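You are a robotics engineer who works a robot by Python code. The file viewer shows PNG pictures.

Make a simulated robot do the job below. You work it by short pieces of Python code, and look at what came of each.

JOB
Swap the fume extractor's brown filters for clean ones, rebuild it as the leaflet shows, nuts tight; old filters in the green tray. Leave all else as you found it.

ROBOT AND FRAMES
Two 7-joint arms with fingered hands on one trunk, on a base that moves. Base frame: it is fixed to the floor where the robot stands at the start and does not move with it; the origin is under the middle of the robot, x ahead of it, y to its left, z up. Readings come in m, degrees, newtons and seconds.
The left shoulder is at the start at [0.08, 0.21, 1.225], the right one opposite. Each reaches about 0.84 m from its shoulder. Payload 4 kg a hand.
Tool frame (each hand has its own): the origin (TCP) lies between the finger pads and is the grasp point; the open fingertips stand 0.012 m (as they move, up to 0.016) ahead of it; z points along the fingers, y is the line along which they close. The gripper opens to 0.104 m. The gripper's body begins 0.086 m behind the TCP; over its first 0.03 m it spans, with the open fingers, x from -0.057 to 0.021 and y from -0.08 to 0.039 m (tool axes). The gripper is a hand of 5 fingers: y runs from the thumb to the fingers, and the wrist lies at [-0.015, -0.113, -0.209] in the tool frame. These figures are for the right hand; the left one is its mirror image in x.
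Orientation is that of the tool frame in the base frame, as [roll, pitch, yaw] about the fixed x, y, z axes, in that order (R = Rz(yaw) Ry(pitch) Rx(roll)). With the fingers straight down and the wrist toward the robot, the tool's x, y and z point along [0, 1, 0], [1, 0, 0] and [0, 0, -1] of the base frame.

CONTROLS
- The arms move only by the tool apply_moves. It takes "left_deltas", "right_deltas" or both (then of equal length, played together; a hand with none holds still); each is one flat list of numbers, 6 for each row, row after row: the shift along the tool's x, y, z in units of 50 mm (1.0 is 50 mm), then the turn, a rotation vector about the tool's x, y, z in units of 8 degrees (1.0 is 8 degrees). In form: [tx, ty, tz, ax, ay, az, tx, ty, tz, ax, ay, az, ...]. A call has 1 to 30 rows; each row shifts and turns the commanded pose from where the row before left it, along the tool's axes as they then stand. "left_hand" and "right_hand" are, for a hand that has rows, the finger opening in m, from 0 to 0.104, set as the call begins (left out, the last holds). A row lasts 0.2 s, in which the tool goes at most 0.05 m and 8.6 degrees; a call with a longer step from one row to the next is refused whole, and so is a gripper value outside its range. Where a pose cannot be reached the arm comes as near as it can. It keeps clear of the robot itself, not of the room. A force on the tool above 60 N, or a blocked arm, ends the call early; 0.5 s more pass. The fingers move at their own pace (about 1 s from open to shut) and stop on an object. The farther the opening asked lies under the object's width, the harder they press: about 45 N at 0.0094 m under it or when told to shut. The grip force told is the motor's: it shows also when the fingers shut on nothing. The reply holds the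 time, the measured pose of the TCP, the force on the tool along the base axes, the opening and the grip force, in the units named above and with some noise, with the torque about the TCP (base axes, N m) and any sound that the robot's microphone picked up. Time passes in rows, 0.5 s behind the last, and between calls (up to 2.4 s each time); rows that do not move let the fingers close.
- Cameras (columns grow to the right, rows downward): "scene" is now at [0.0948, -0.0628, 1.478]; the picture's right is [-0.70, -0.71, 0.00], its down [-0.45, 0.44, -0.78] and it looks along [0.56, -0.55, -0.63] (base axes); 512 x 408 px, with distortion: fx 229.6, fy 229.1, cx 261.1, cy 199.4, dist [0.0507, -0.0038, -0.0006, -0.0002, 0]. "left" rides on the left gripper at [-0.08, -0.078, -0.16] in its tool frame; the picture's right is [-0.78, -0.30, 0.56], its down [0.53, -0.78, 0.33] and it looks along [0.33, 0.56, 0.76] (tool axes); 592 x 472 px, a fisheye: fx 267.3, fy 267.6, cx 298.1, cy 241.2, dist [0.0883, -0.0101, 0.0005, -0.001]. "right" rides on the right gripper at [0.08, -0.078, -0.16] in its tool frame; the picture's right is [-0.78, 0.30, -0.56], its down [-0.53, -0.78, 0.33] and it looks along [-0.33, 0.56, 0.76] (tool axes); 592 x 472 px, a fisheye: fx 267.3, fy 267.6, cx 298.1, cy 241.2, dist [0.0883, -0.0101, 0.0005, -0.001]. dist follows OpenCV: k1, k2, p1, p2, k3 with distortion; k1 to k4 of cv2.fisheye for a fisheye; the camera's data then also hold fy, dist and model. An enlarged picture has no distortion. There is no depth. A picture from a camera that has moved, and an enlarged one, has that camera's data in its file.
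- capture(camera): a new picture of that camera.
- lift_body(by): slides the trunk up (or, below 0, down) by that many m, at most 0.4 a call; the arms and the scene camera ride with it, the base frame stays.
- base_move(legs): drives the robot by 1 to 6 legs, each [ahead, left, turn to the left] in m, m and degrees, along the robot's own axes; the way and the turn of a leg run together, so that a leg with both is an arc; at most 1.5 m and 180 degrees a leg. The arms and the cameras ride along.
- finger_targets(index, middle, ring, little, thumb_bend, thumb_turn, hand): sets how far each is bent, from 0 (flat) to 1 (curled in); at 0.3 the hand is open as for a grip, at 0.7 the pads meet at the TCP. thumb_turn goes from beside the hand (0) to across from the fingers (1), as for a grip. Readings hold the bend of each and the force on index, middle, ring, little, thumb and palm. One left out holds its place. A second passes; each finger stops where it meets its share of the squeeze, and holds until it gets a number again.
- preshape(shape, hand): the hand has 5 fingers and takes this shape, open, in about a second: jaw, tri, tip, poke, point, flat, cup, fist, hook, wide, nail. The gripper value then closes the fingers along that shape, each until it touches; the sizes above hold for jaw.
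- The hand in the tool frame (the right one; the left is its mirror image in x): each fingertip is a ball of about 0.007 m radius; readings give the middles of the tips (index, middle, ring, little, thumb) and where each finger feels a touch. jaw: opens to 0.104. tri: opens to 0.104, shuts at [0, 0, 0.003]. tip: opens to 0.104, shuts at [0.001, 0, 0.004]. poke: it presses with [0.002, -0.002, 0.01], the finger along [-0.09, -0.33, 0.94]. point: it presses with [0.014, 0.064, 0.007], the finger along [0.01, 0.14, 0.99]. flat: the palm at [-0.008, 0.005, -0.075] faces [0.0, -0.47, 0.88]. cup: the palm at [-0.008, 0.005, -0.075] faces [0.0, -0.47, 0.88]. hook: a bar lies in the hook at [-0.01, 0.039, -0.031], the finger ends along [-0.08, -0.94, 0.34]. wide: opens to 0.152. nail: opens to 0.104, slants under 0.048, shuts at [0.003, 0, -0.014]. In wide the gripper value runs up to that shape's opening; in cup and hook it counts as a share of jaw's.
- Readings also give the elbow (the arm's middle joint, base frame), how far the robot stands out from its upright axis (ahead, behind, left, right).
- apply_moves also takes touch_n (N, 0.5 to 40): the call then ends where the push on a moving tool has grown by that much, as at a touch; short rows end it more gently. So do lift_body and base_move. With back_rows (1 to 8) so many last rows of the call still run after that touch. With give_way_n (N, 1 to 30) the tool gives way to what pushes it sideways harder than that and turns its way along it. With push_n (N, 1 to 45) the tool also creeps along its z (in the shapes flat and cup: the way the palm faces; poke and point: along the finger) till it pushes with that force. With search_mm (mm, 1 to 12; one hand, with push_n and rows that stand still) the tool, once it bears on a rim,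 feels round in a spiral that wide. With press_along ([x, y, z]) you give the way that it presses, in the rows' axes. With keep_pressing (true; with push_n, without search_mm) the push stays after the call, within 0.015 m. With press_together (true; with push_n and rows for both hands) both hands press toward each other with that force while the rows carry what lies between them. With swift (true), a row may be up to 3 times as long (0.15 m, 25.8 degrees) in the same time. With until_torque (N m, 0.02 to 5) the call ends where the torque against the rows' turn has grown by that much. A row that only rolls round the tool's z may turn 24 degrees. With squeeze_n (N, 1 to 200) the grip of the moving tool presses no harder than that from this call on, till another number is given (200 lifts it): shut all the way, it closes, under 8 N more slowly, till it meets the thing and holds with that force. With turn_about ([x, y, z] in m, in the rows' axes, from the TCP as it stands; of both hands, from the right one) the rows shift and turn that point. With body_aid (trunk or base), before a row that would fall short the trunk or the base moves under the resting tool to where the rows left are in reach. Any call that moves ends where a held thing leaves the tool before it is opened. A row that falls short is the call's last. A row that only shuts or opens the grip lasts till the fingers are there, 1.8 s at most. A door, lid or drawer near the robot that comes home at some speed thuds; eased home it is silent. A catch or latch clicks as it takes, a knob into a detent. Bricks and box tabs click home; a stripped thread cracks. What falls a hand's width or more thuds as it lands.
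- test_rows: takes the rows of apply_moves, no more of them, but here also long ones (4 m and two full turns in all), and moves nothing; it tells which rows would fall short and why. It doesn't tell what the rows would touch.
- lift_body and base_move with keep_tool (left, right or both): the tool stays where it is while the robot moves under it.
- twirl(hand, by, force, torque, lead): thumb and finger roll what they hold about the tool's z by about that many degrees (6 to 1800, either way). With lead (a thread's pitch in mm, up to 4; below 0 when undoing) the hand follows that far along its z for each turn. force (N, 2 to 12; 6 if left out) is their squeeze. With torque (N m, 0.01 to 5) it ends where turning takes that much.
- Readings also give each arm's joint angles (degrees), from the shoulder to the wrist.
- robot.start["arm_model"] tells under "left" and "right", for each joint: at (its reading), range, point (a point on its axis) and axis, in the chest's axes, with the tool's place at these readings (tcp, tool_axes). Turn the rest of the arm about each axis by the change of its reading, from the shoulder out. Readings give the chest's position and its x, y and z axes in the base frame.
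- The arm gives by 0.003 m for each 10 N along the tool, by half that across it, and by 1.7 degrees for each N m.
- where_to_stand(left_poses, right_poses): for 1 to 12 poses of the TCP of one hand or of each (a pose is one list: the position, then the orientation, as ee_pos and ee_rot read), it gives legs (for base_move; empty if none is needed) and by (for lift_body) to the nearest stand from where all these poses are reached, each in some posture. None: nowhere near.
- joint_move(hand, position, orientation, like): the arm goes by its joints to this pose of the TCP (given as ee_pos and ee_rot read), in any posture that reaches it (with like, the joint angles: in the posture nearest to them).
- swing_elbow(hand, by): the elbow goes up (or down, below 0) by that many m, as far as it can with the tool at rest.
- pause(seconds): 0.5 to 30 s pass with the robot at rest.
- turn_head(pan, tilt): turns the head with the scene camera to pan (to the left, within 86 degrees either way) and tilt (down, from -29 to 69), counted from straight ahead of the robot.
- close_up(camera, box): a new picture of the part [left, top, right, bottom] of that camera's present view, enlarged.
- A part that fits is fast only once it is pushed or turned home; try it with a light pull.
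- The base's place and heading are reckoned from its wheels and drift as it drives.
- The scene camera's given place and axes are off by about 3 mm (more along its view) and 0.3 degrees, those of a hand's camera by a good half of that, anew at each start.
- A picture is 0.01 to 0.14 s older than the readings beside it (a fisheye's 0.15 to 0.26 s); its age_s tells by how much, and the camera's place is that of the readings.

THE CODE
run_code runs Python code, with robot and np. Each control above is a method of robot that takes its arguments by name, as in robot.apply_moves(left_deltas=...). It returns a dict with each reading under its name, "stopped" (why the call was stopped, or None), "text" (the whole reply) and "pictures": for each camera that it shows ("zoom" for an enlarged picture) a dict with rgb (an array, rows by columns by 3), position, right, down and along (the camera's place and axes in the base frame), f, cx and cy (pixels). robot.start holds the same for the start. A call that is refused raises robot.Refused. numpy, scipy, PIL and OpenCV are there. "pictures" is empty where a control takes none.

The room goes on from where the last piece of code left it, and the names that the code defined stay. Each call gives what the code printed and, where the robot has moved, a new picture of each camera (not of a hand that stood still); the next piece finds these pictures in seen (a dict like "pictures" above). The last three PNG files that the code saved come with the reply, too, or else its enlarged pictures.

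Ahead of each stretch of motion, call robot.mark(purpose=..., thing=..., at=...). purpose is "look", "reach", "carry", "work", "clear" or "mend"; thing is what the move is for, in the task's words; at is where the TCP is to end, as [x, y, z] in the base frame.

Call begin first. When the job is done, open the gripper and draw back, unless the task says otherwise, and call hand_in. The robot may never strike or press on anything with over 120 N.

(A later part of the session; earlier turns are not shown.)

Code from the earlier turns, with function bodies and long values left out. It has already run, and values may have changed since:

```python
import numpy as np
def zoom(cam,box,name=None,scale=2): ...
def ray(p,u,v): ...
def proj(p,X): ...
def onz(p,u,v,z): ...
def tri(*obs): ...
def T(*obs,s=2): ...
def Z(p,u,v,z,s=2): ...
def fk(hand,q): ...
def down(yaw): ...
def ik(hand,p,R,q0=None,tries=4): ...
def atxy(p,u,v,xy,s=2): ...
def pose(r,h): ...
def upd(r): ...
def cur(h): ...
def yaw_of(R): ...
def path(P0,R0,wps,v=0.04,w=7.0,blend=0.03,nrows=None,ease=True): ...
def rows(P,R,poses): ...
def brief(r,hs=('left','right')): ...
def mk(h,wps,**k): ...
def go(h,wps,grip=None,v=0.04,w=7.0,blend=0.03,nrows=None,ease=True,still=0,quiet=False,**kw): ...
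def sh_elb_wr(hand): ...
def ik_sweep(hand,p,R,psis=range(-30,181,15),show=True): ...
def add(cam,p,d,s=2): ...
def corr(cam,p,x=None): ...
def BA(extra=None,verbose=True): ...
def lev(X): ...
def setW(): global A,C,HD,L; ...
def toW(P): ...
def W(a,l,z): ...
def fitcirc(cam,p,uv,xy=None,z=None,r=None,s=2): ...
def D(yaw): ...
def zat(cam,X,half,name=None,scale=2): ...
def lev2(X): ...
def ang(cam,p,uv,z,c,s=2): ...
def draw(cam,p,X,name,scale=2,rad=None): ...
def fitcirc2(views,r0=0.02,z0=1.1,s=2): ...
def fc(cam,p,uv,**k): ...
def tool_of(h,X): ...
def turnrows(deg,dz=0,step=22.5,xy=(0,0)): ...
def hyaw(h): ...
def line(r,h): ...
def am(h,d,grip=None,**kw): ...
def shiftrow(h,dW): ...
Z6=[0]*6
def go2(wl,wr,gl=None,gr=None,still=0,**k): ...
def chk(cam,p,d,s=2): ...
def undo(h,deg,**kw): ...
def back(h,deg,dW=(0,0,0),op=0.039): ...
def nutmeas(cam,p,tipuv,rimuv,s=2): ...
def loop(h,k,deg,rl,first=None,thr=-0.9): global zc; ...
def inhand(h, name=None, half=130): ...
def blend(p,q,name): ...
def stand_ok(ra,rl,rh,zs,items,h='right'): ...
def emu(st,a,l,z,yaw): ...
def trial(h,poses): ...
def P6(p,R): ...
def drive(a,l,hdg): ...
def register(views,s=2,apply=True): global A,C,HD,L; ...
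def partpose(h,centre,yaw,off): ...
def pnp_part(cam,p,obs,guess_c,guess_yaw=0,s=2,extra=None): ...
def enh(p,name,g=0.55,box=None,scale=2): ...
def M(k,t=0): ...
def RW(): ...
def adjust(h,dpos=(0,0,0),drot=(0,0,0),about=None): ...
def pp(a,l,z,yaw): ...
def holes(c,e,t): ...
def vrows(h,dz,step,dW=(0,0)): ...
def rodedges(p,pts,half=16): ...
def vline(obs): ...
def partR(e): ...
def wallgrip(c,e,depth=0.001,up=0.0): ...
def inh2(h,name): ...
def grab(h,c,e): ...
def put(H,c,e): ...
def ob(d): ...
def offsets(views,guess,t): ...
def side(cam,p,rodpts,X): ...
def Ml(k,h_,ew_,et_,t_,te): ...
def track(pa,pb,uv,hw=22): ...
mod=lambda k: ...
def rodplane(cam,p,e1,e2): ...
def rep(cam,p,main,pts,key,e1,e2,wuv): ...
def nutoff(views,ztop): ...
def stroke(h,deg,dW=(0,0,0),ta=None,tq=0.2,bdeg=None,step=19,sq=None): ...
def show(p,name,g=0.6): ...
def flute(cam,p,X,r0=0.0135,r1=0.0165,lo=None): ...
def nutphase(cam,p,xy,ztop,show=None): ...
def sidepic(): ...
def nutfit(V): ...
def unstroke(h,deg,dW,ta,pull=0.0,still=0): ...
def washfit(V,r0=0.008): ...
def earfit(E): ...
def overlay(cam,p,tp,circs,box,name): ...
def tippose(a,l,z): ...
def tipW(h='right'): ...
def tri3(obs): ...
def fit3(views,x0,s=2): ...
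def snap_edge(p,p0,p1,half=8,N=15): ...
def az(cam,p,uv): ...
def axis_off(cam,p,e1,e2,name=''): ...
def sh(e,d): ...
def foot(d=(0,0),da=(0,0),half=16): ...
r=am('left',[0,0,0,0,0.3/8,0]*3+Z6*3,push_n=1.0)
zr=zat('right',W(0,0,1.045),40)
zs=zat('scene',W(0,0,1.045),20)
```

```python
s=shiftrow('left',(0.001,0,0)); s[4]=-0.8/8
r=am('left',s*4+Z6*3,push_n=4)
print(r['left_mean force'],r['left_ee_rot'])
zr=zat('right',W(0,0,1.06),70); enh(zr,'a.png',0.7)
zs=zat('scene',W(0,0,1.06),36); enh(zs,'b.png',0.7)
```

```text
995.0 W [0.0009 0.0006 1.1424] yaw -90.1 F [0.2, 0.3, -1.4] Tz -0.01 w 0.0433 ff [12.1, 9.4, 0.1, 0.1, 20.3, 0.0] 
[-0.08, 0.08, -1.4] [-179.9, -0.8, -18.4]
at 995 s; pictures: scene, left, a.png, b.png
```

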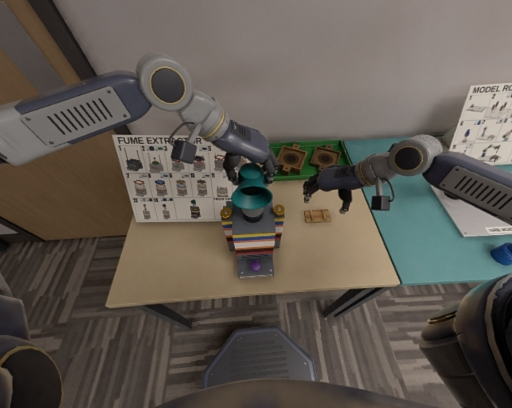

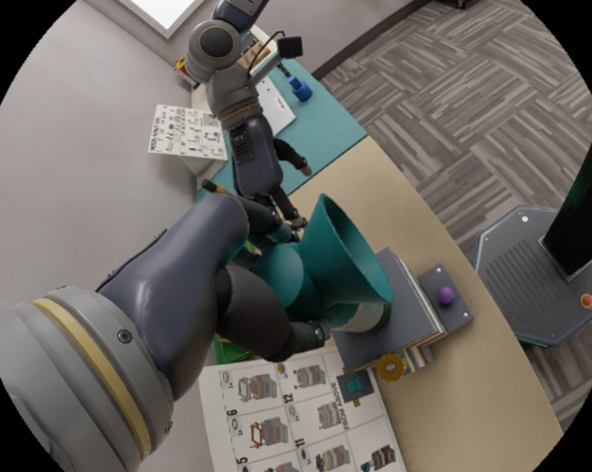

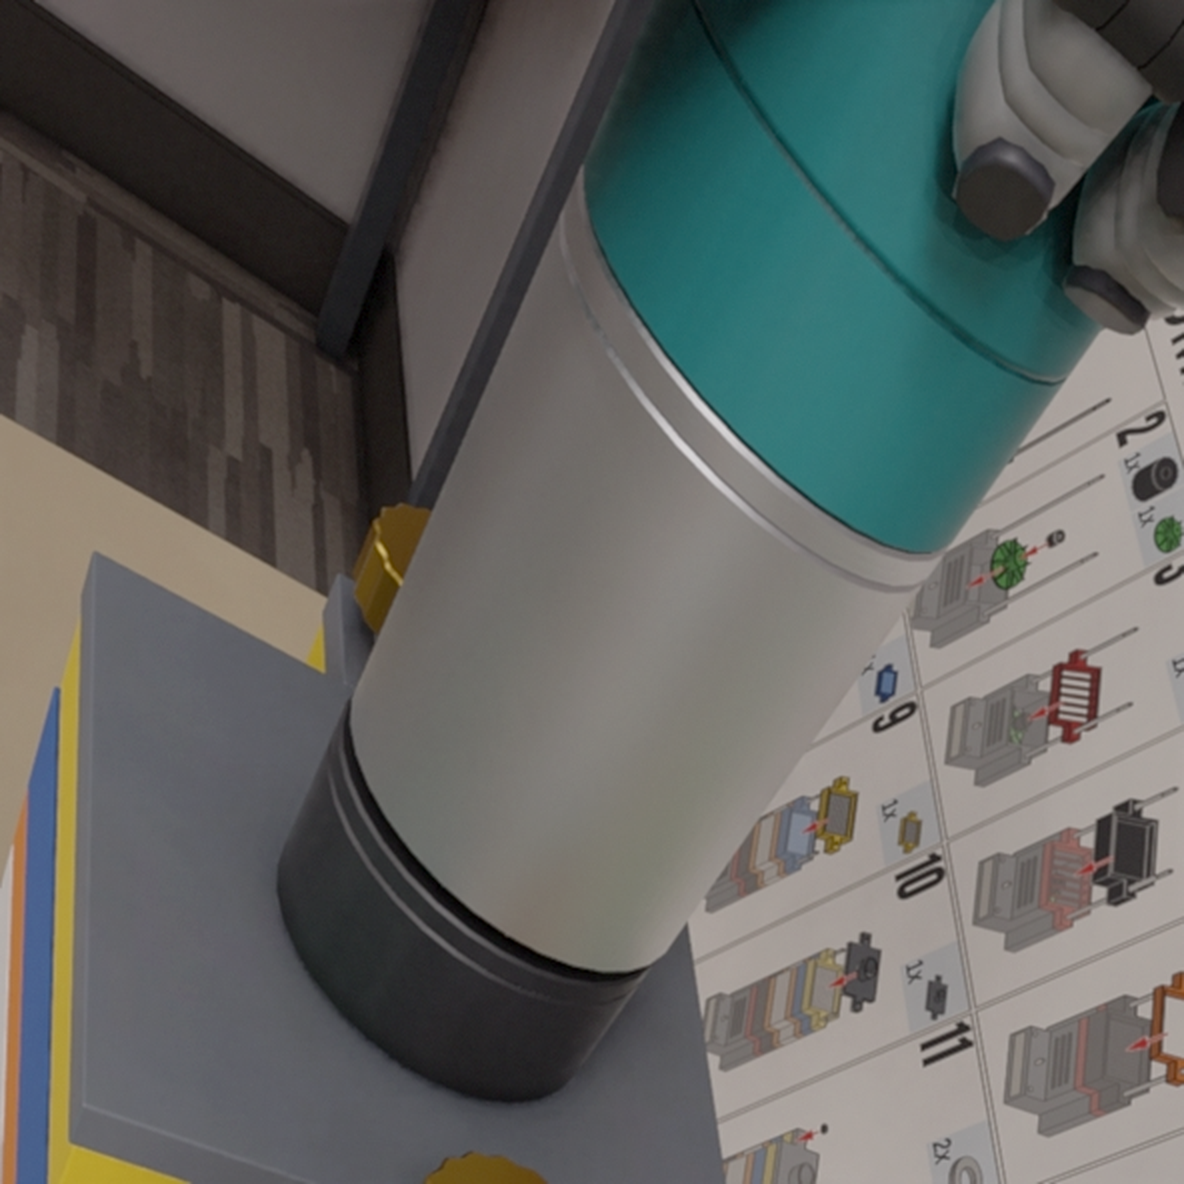

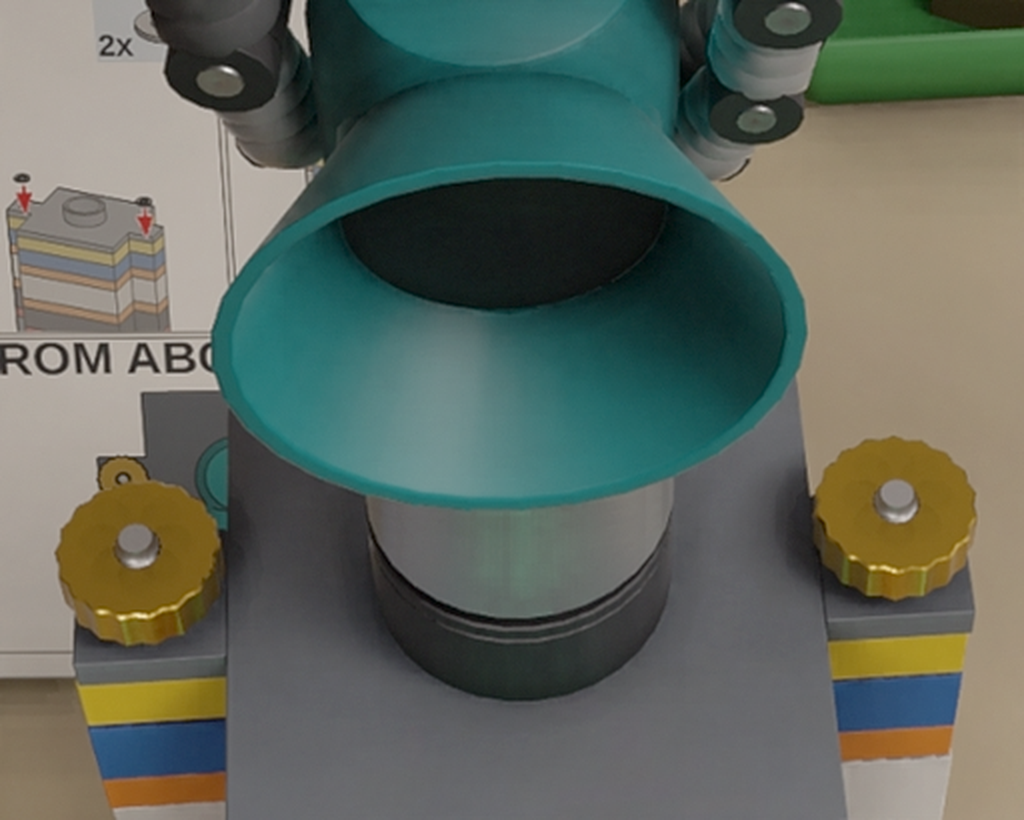

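```python
r=am('left',Z6*6,push_n=18)
print(r['left_mean force'],r['left_ee_rot'])
zr=zat('right',W(0,0,1.06),70); enh(zr,'a.png',0.7)
zs=zat('scene',W(0,0,1.08),40); enh(zs,'b.png',0.7)
```

```text
996.5 W [ 0.0004 -0.0003  1.1388] yaw -90.1 F [-0.8, 0.7, 15.4] Tz 0.01 w 0.0442 ff [12.3, 9.9, 0.1, 0.0, 21.0, 0.1] 
[-0.05, 0.79, 11.65] [179.8, -1.1, -18.4]
at 997 s; pictures: scene, left, a.png, b.png
```

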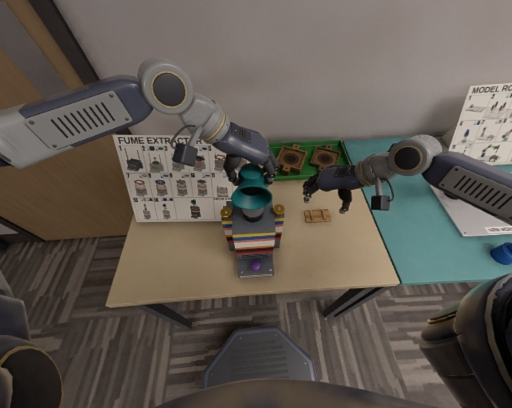

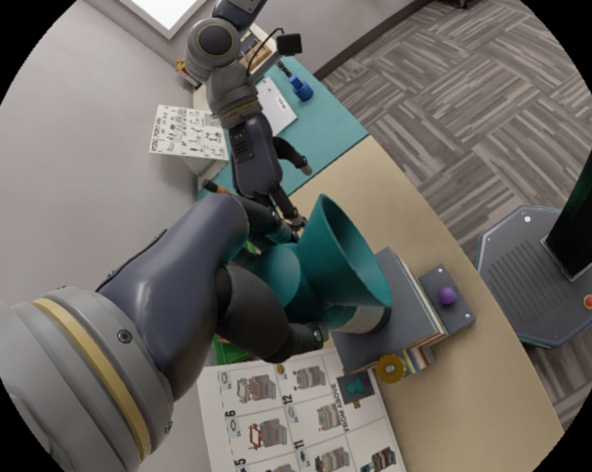

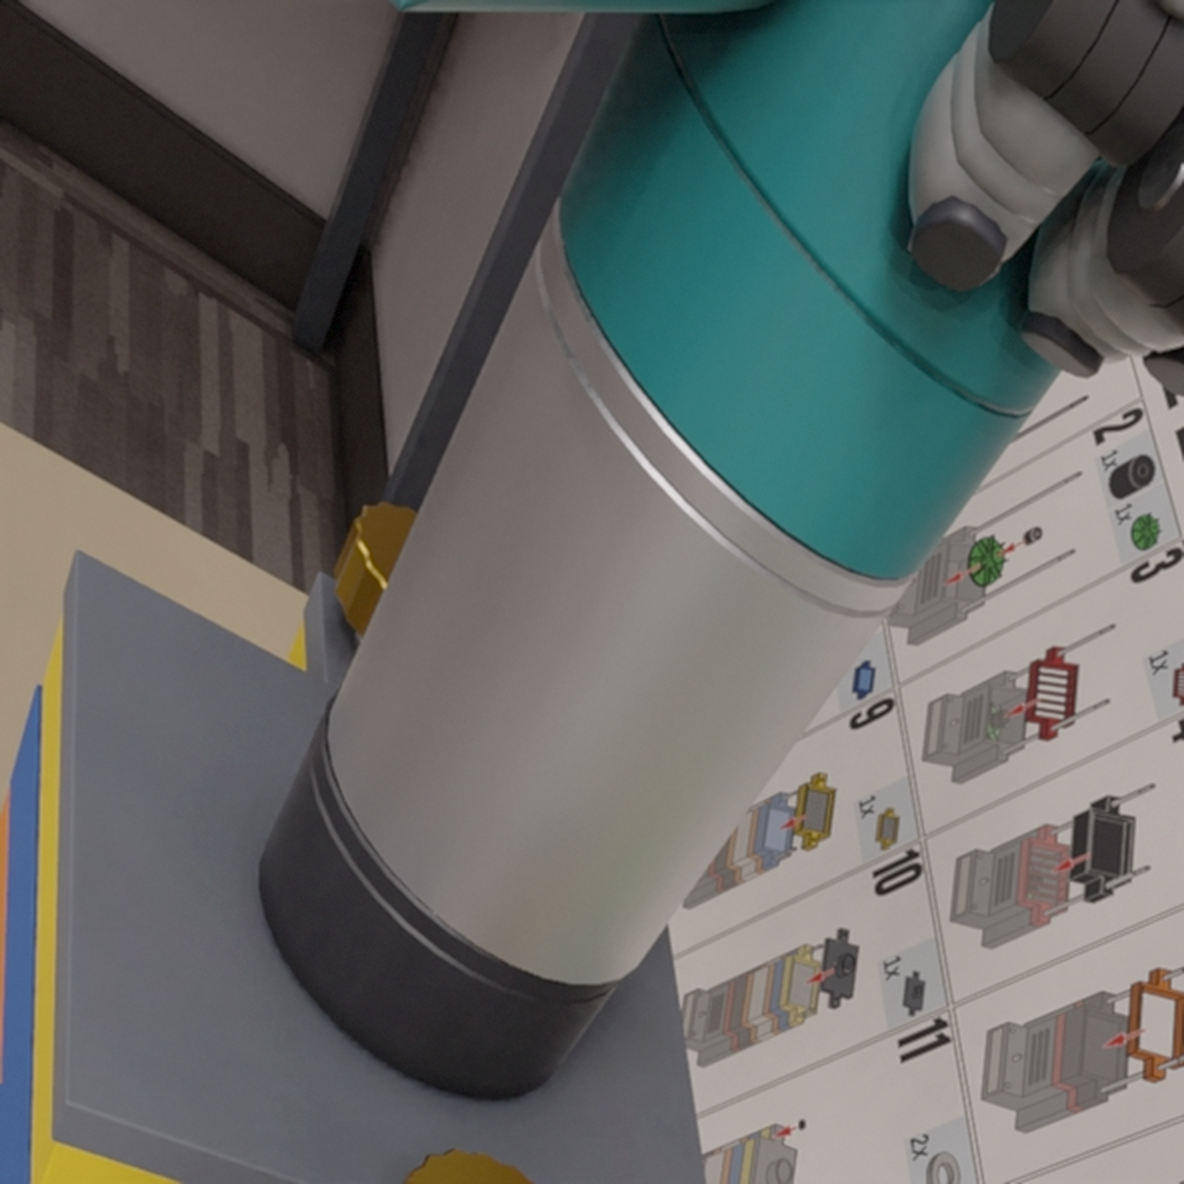

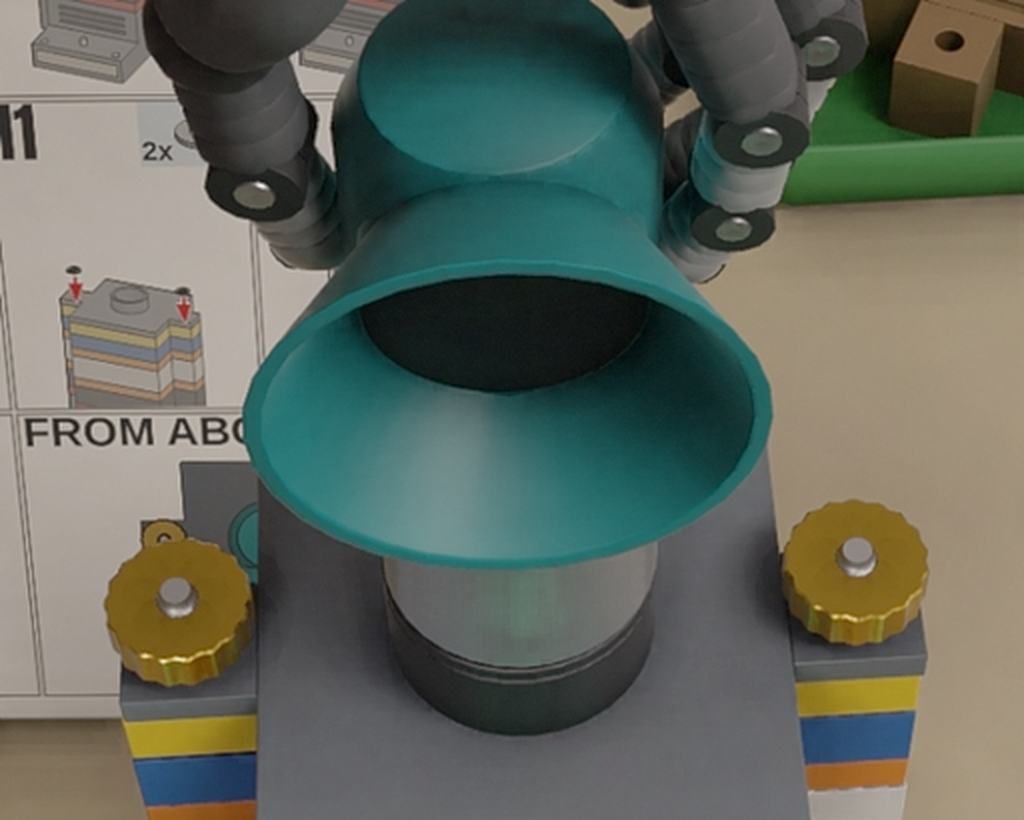

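```python
r=am('left',Z6*6,push_n=24)
print(r['left_mean force'],r['left_ee_rot'],r['left_ft_torque'])
print([l for l in r['text'].split('\n') if not l.startswith(('left_','right_','chest','trunk','robot','stands','head'))])
zr=zat('right',W(0,0,1.06),70); enh(zr,'a.png',0.7)
zs=zat('scene',W(0,0,1.08),40); enh(zs,'b.png',0.7)
```

```text
997.9 W [ 0.0001 -0.0005  1.1373] yaw -90.0 F [-0.9, 2.3, 21.4] Tz -0.03 w 0.0445 ff [13.0, 7.7, 0.1, 0.1, 22.1, 0.0] 
[0.35, 1.47, 21.17] [179.5, -1.2, -18.3] [0.03, 0.0, -0.03]
['time_s: 997.9', "left joints allow a turn about the tool's z of: [140.0, -30.0]"]
at 998 s; pictures: scene, a.png, b.png
```

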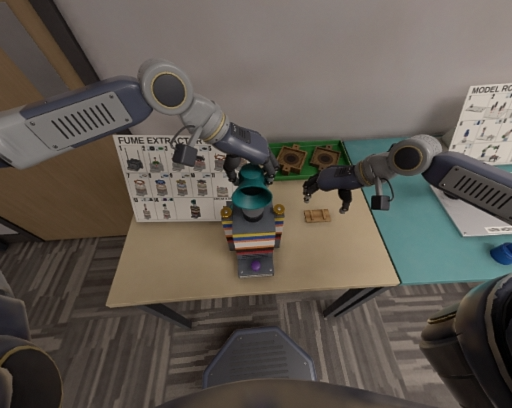

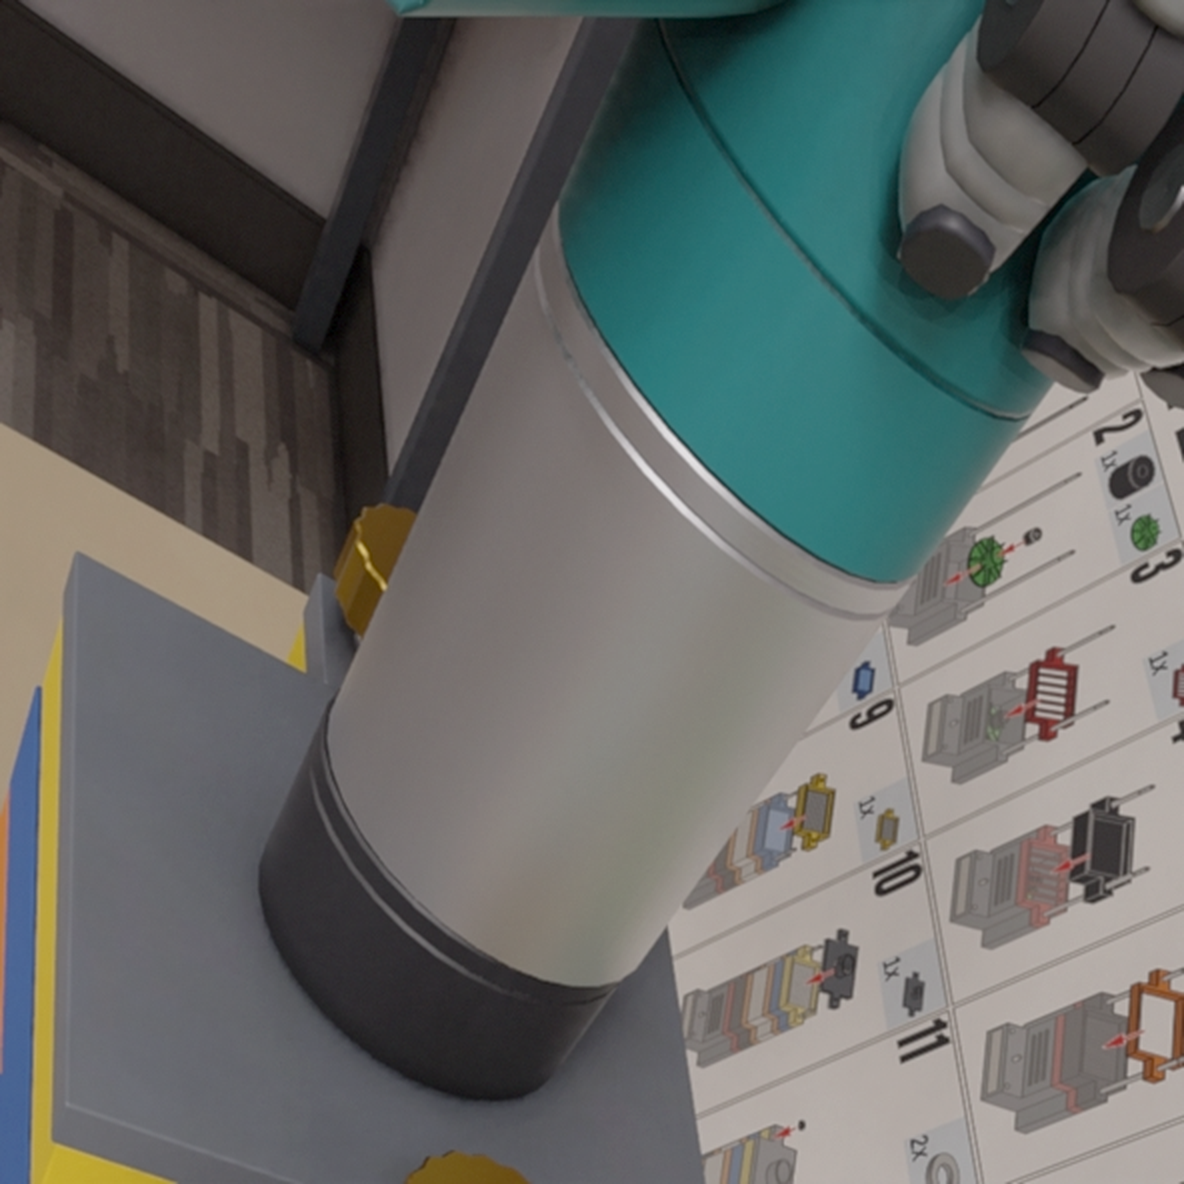

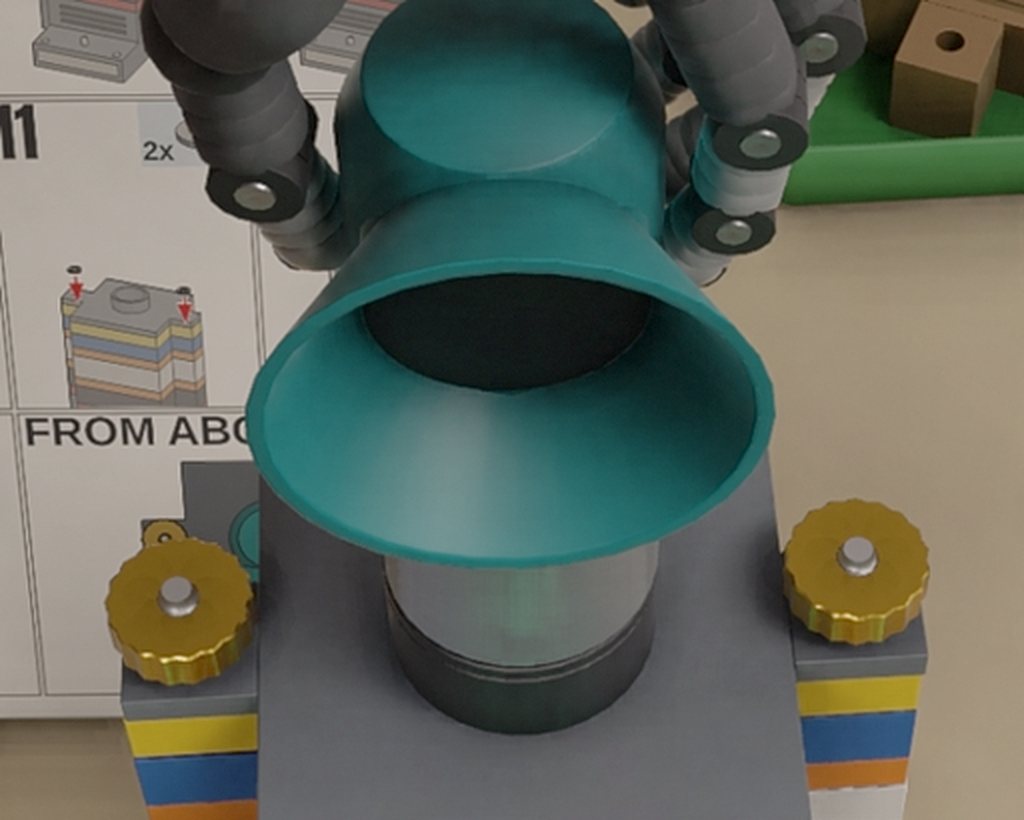

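```python
snap_edge.__defaults__=(8,15)
t1=axis_off('right',zr,((335,697),(355,655)),((645,958),(675,917)),'tube foot')
t1b=axis_off('right',zr,((480,370),(530,265)),((830,700),(880,630)),'tube up')
t1c=axis_off('right',zr,((570,180),(620,70)),((930,555),(1010,445)),'hood')
a1=axis_off('right',zr,((265,855),(315,740)),((555,1072),(600,1008)),'adapter')
zr2=zat('right',W(0,0,1.033),36); enh(zr2,'a.png',0.6)
zs2=zat('scene',W(0,0,1.033),18); enh(zs2,'b.png',0.6)
zl2=zat('left',W(-0.01,0.01,1.033),40); enh(zl2,'c.png',0.6)
```

```text
tube foot right off 1.77 mm along [-0.92  0.4 ] r 27.68 z 1.036 1.037 0.5 -1.5
tube up right off 1.57 mm along [-0.92  0.4 ] r 28.01 z 1.084 1.084 -0.75 4.0
hood right off 2.09 mm along [-0.92  0.4 ] r 27.57 z 1.104 1.106 -5.25 -0.75
adapter right off 2.75 mm along [-0.92  0.4 ] r 27.31 z 1.015 1.013 -3.25 -3.0
at 998 s; pictures: a.png, b.png, c.png
```

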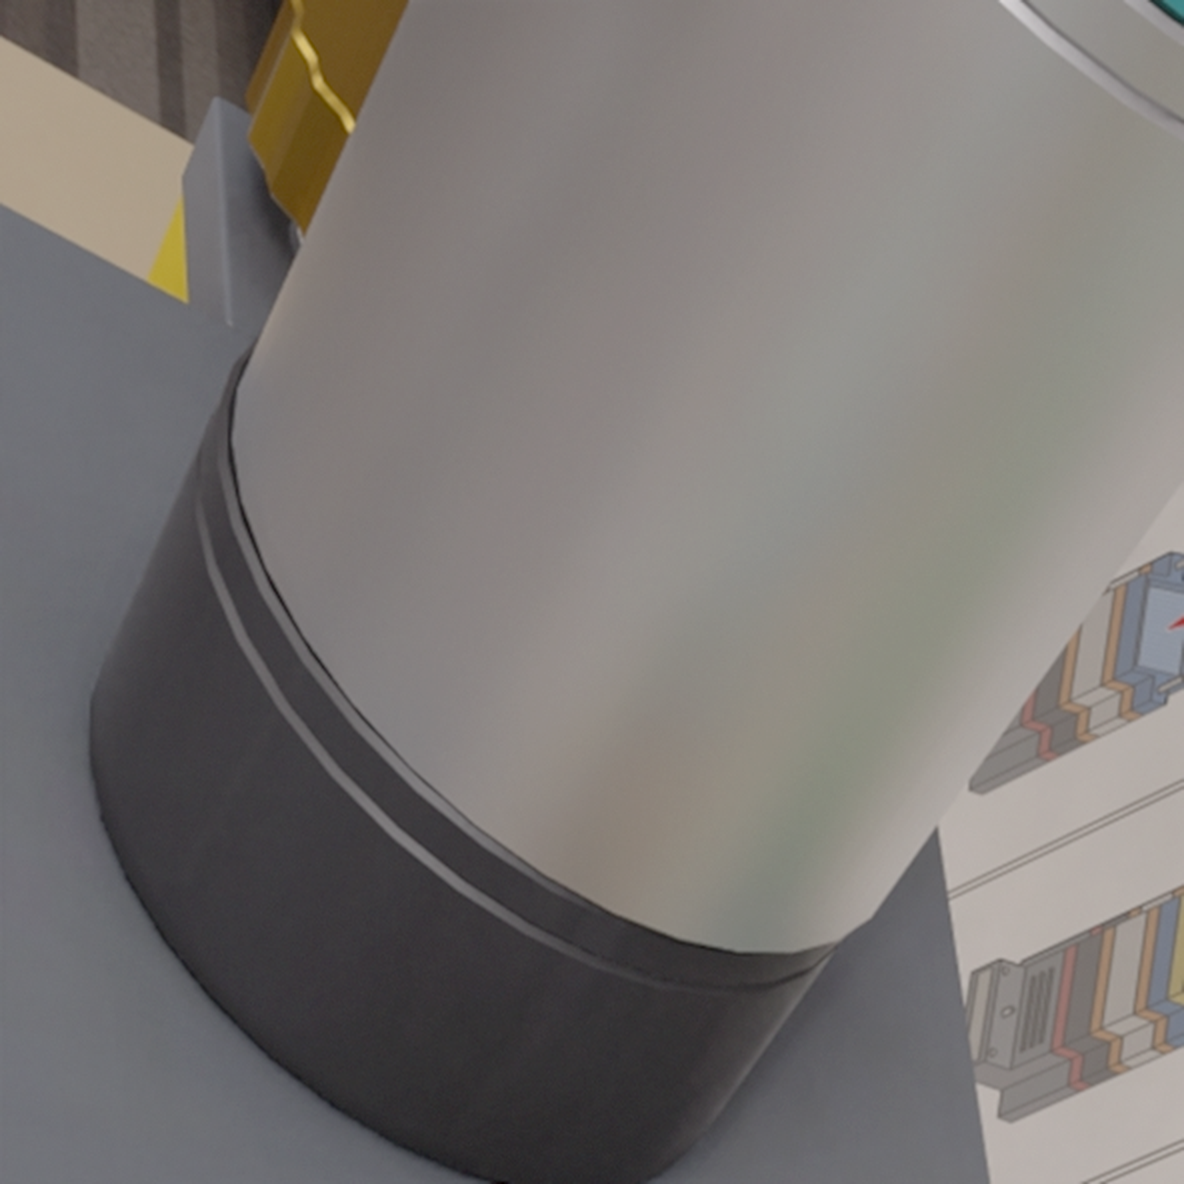

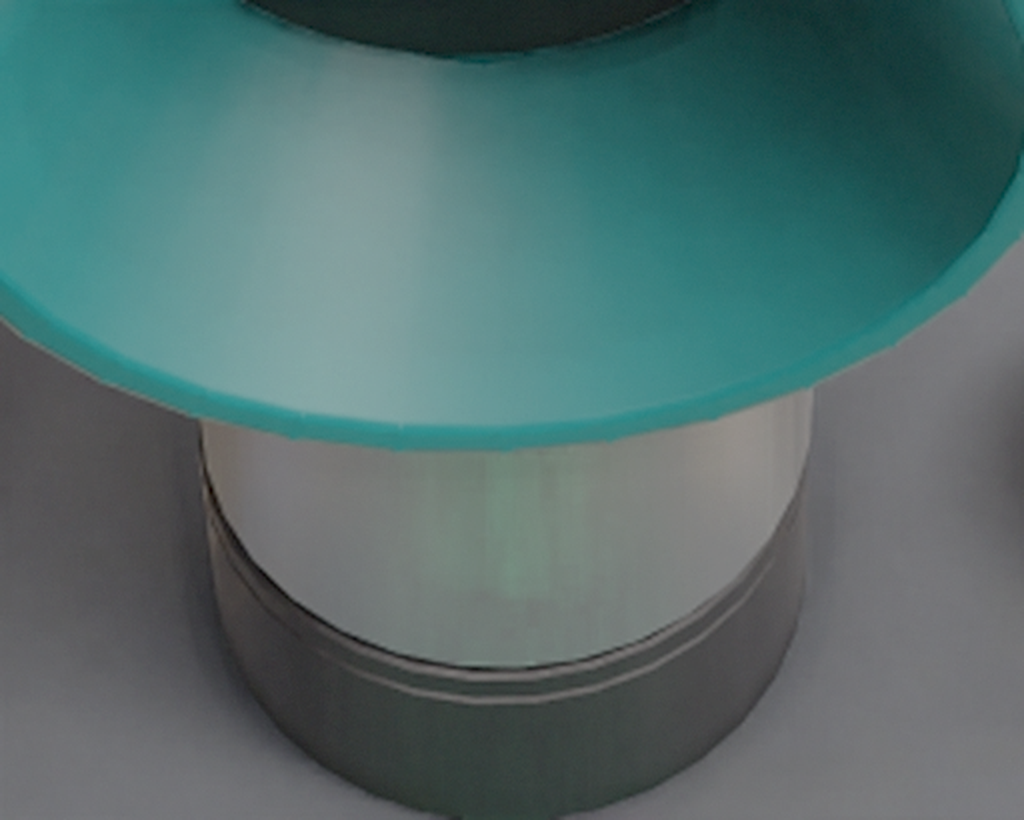

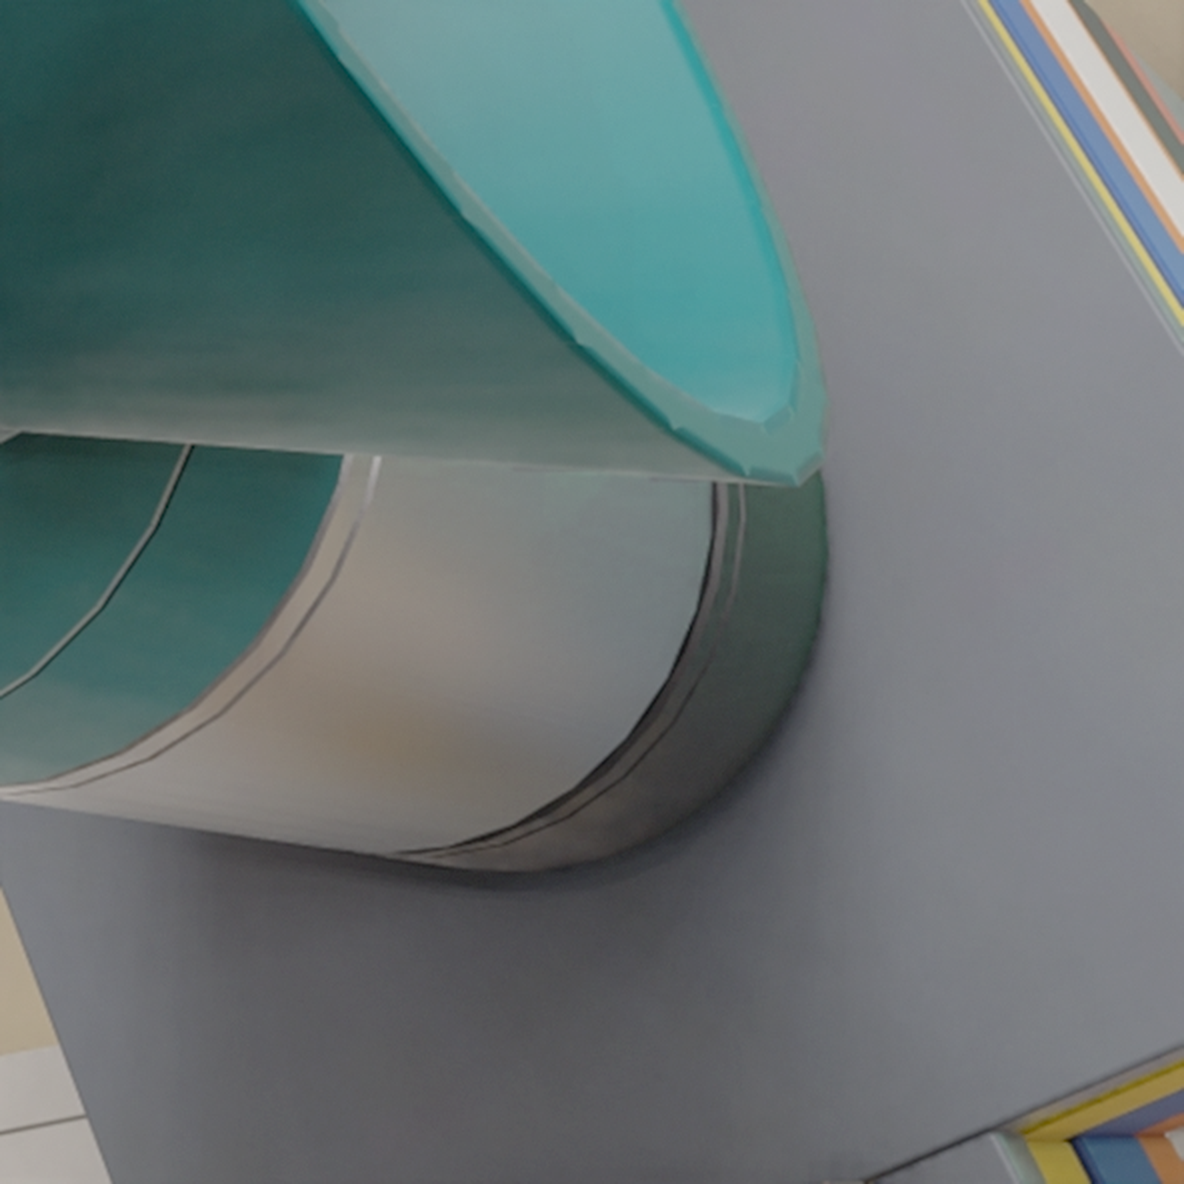

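```python
r=am('left',vrows('left',0.009,0.003)+Z6*2)
for i in range(4):
    Fz=r['left_mean force'][2]
    if Fz<-4.0 or toW(cur('left')[0])[2]>1.1425: break
    r=am('left',vrows('left',float(np.clip((Fz+5.5)*0.00035,0.001,0.003)),0.002)+Z6*2)
print(r['left_mean force'],r['left_ee_rot'])
zr2=zat('right',W(0,0,1.033),36); enh(zr2,'a.png',0.6)
zs2=zat('scene',W(0,0,1.033),18); enh(zs2,'b.png',0.6)
```

```text
999.0 W [ 0.0023 -0.0016  1.1395] yaw -90.6 F [0.0, 0.7, 5.4] Tz -0.02 w 0.044 ff [12.5, 7.1, 0.0, 0.1, 19.6, 0.0] 
999.9 W [ 0.002  -0.0015  1.1398] yaw -90.6 F [-0.3, -0.9, 1.1] Tz 0.04 w 0.0437 ff [12.4, 7.2, 0.1, 0.0, 18.8, 0.1] 
1000.8 W [ 0.     -0.0005  1.1418] yaw -90.6 F [0.2, 0.2, -0.3] Tz -0.01 w 0.0428 ff [12.3, 7.2, 0.0, 0.0, 19.3, 0.0] 
1001.5 W [ 0.0004 -0.0008  1.1422] yaw -90.6 F [-0.6, 0.5, -1.5] Tz 0.0 w 0.0428 ff [12.2, 7.3, 0.1, 0.0, 19.2, 0.1] 
1002.3 W [-0.0005  0.0008  1.1431] yaw -90.6 F [0.5, 0.5, -2.4] Tz 0.01 w 0.0427 ff [12.2, 7.3, 0.1, 0.0, 19.2, 0.0] 
[0.01, 0.29, -1.59] [179.9, -0.7, -18.9]
at 1002 s; pictures: scene, left, a.png, b.png
```

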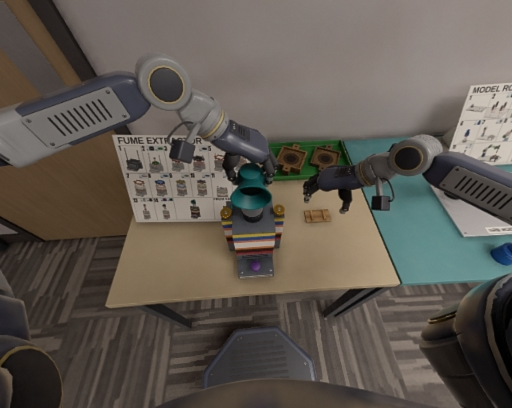

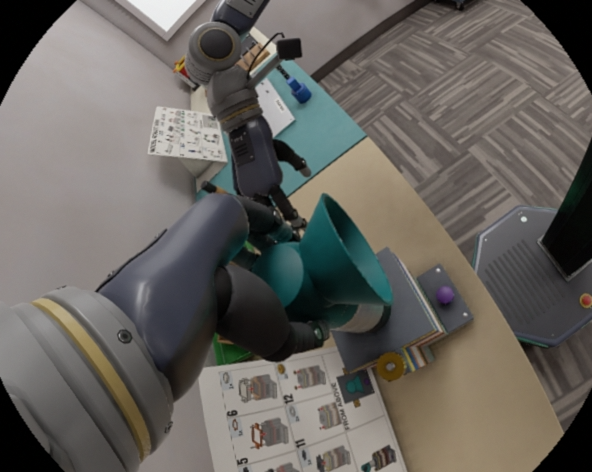

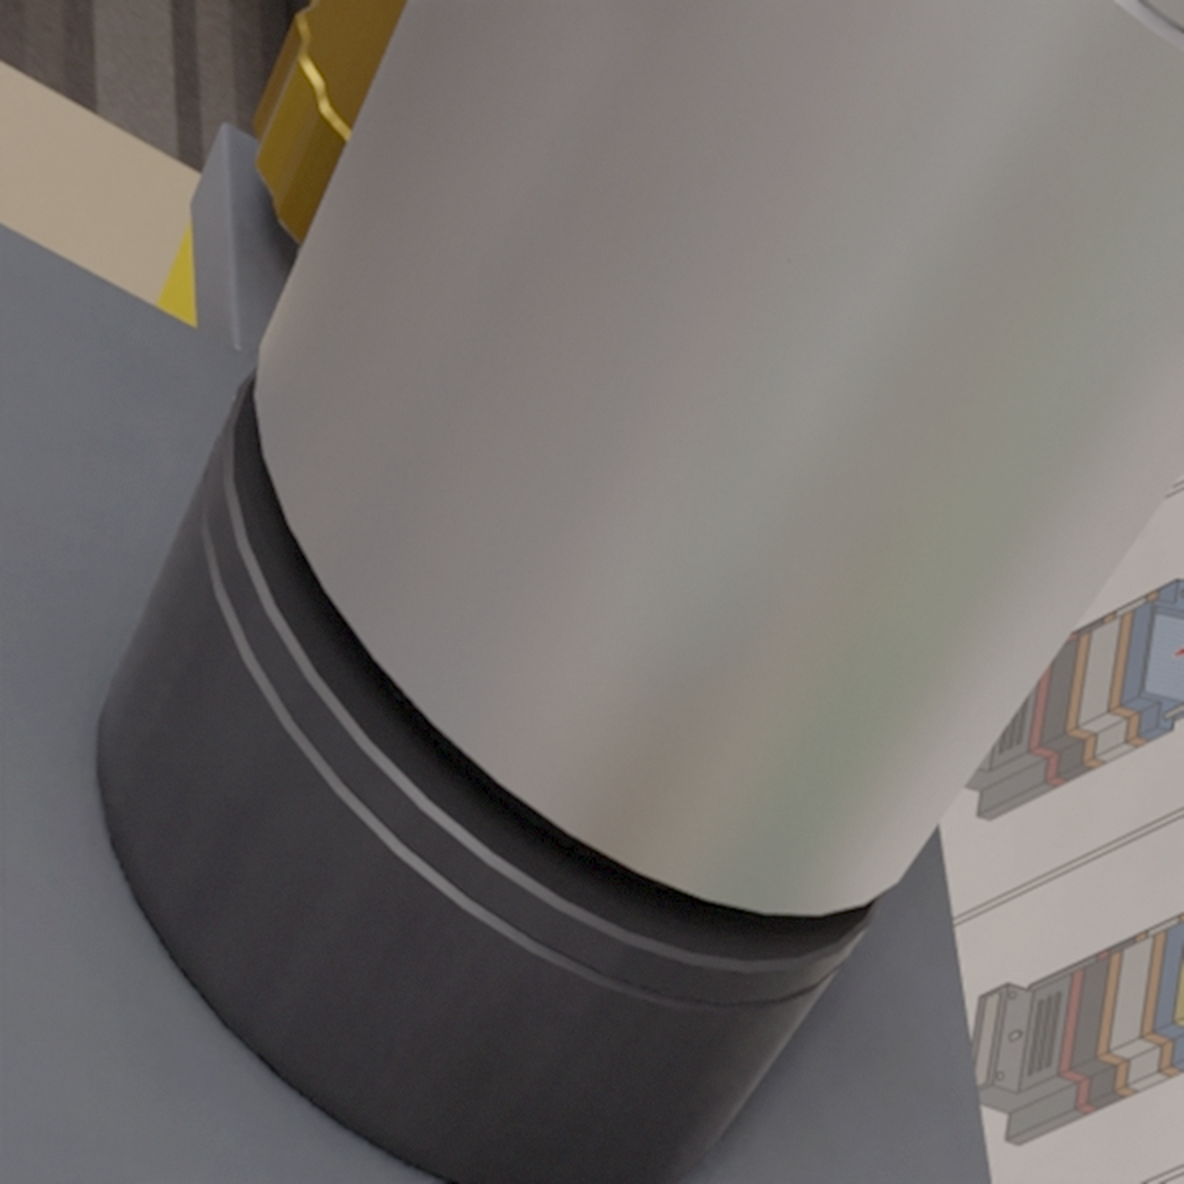

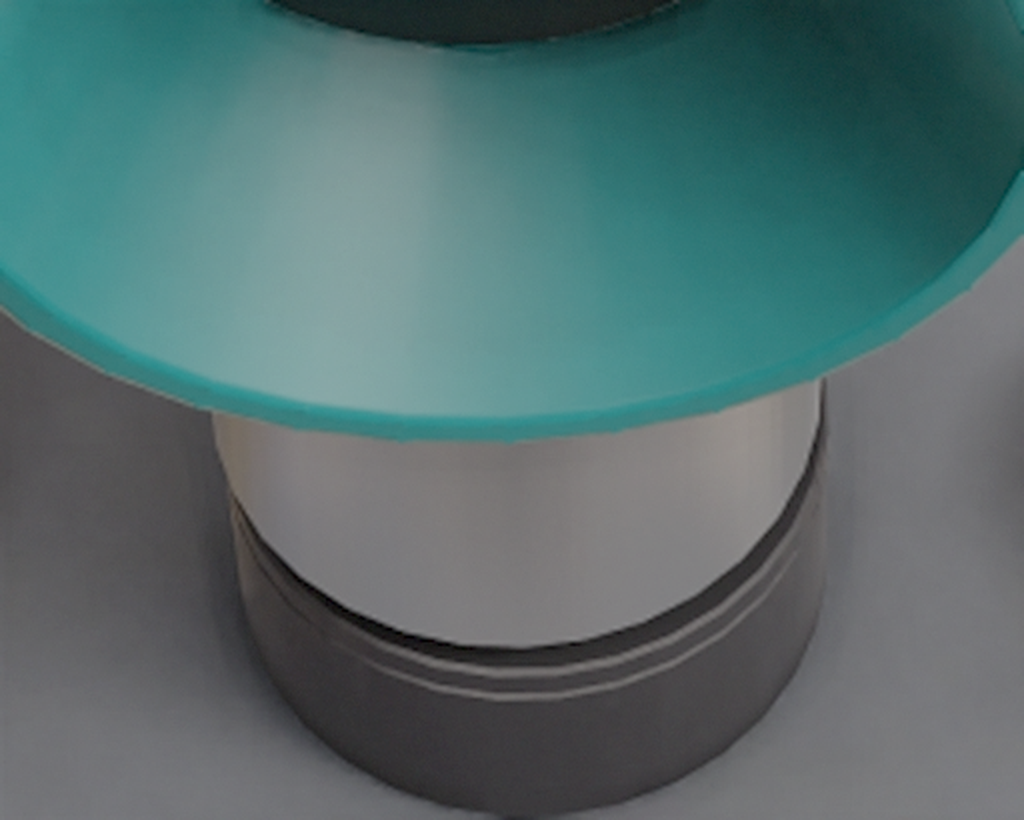

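```python
snap_edge.__defaults__=(7,15)
t1=axis_off('right',zr2,((262,343),(298,252)),((905,875),(935,832)),'tube foot')
t1b=axis_off('right',zr2,((350,135),(400,10)),((1090,610),(1160,505)),'tube up')
a1=axis_off('right',zr2,((105,712),(225,435)),((725,1140),(835,975)),'adapter')
t2=axis_off('scene',zs2,((212,418),(216,440)),((821,383),(820,405)),'tube foot')
a2=axis_off('scene',zs2,((232,510),(240,585)),((828,440),(824,570)),'adapter')
M2=np.array([t1[1],t2[1]]); print('foot - adapter (a,l) mm',np.linalg.solve(M2,[t1[0]-a1[0],t2[0]-a2[0]])*1e3)
zs=zat('scene',W(0,0,1.11),44); enh(zs,'b.png',0.7)
zr=zat('right',W(0,0,1.06),75); enh(zr,'a.png',0.7)
```

```text
tube foot right off 2.74 mm along [-0.92  0.4 ] r 27.49 z 1.038 1.037 -0.5 -2.0
tube up right off 2.95 mm along [-0.92  0.4 ] r 27.43 z 1.054 1.063 0.25 -1.75
adapter right off 2.59 mm along [-0.92  0.4 ] r 27.57 z 1.015 1.016 -5.25 -3.0
tube foot scene off 0.59 mm along [-0.  1.] r 27.33 z 1.034 1.035 0.75 1.0
adapter scene off 0.22 mm along [-0.  1.] r 27.09 z 1.014 1.016 1.25 7.0
foot - adapter (a,l) mm [0.0007 0.363 ]
at 1002 s; pictures: b.png, a.png
```

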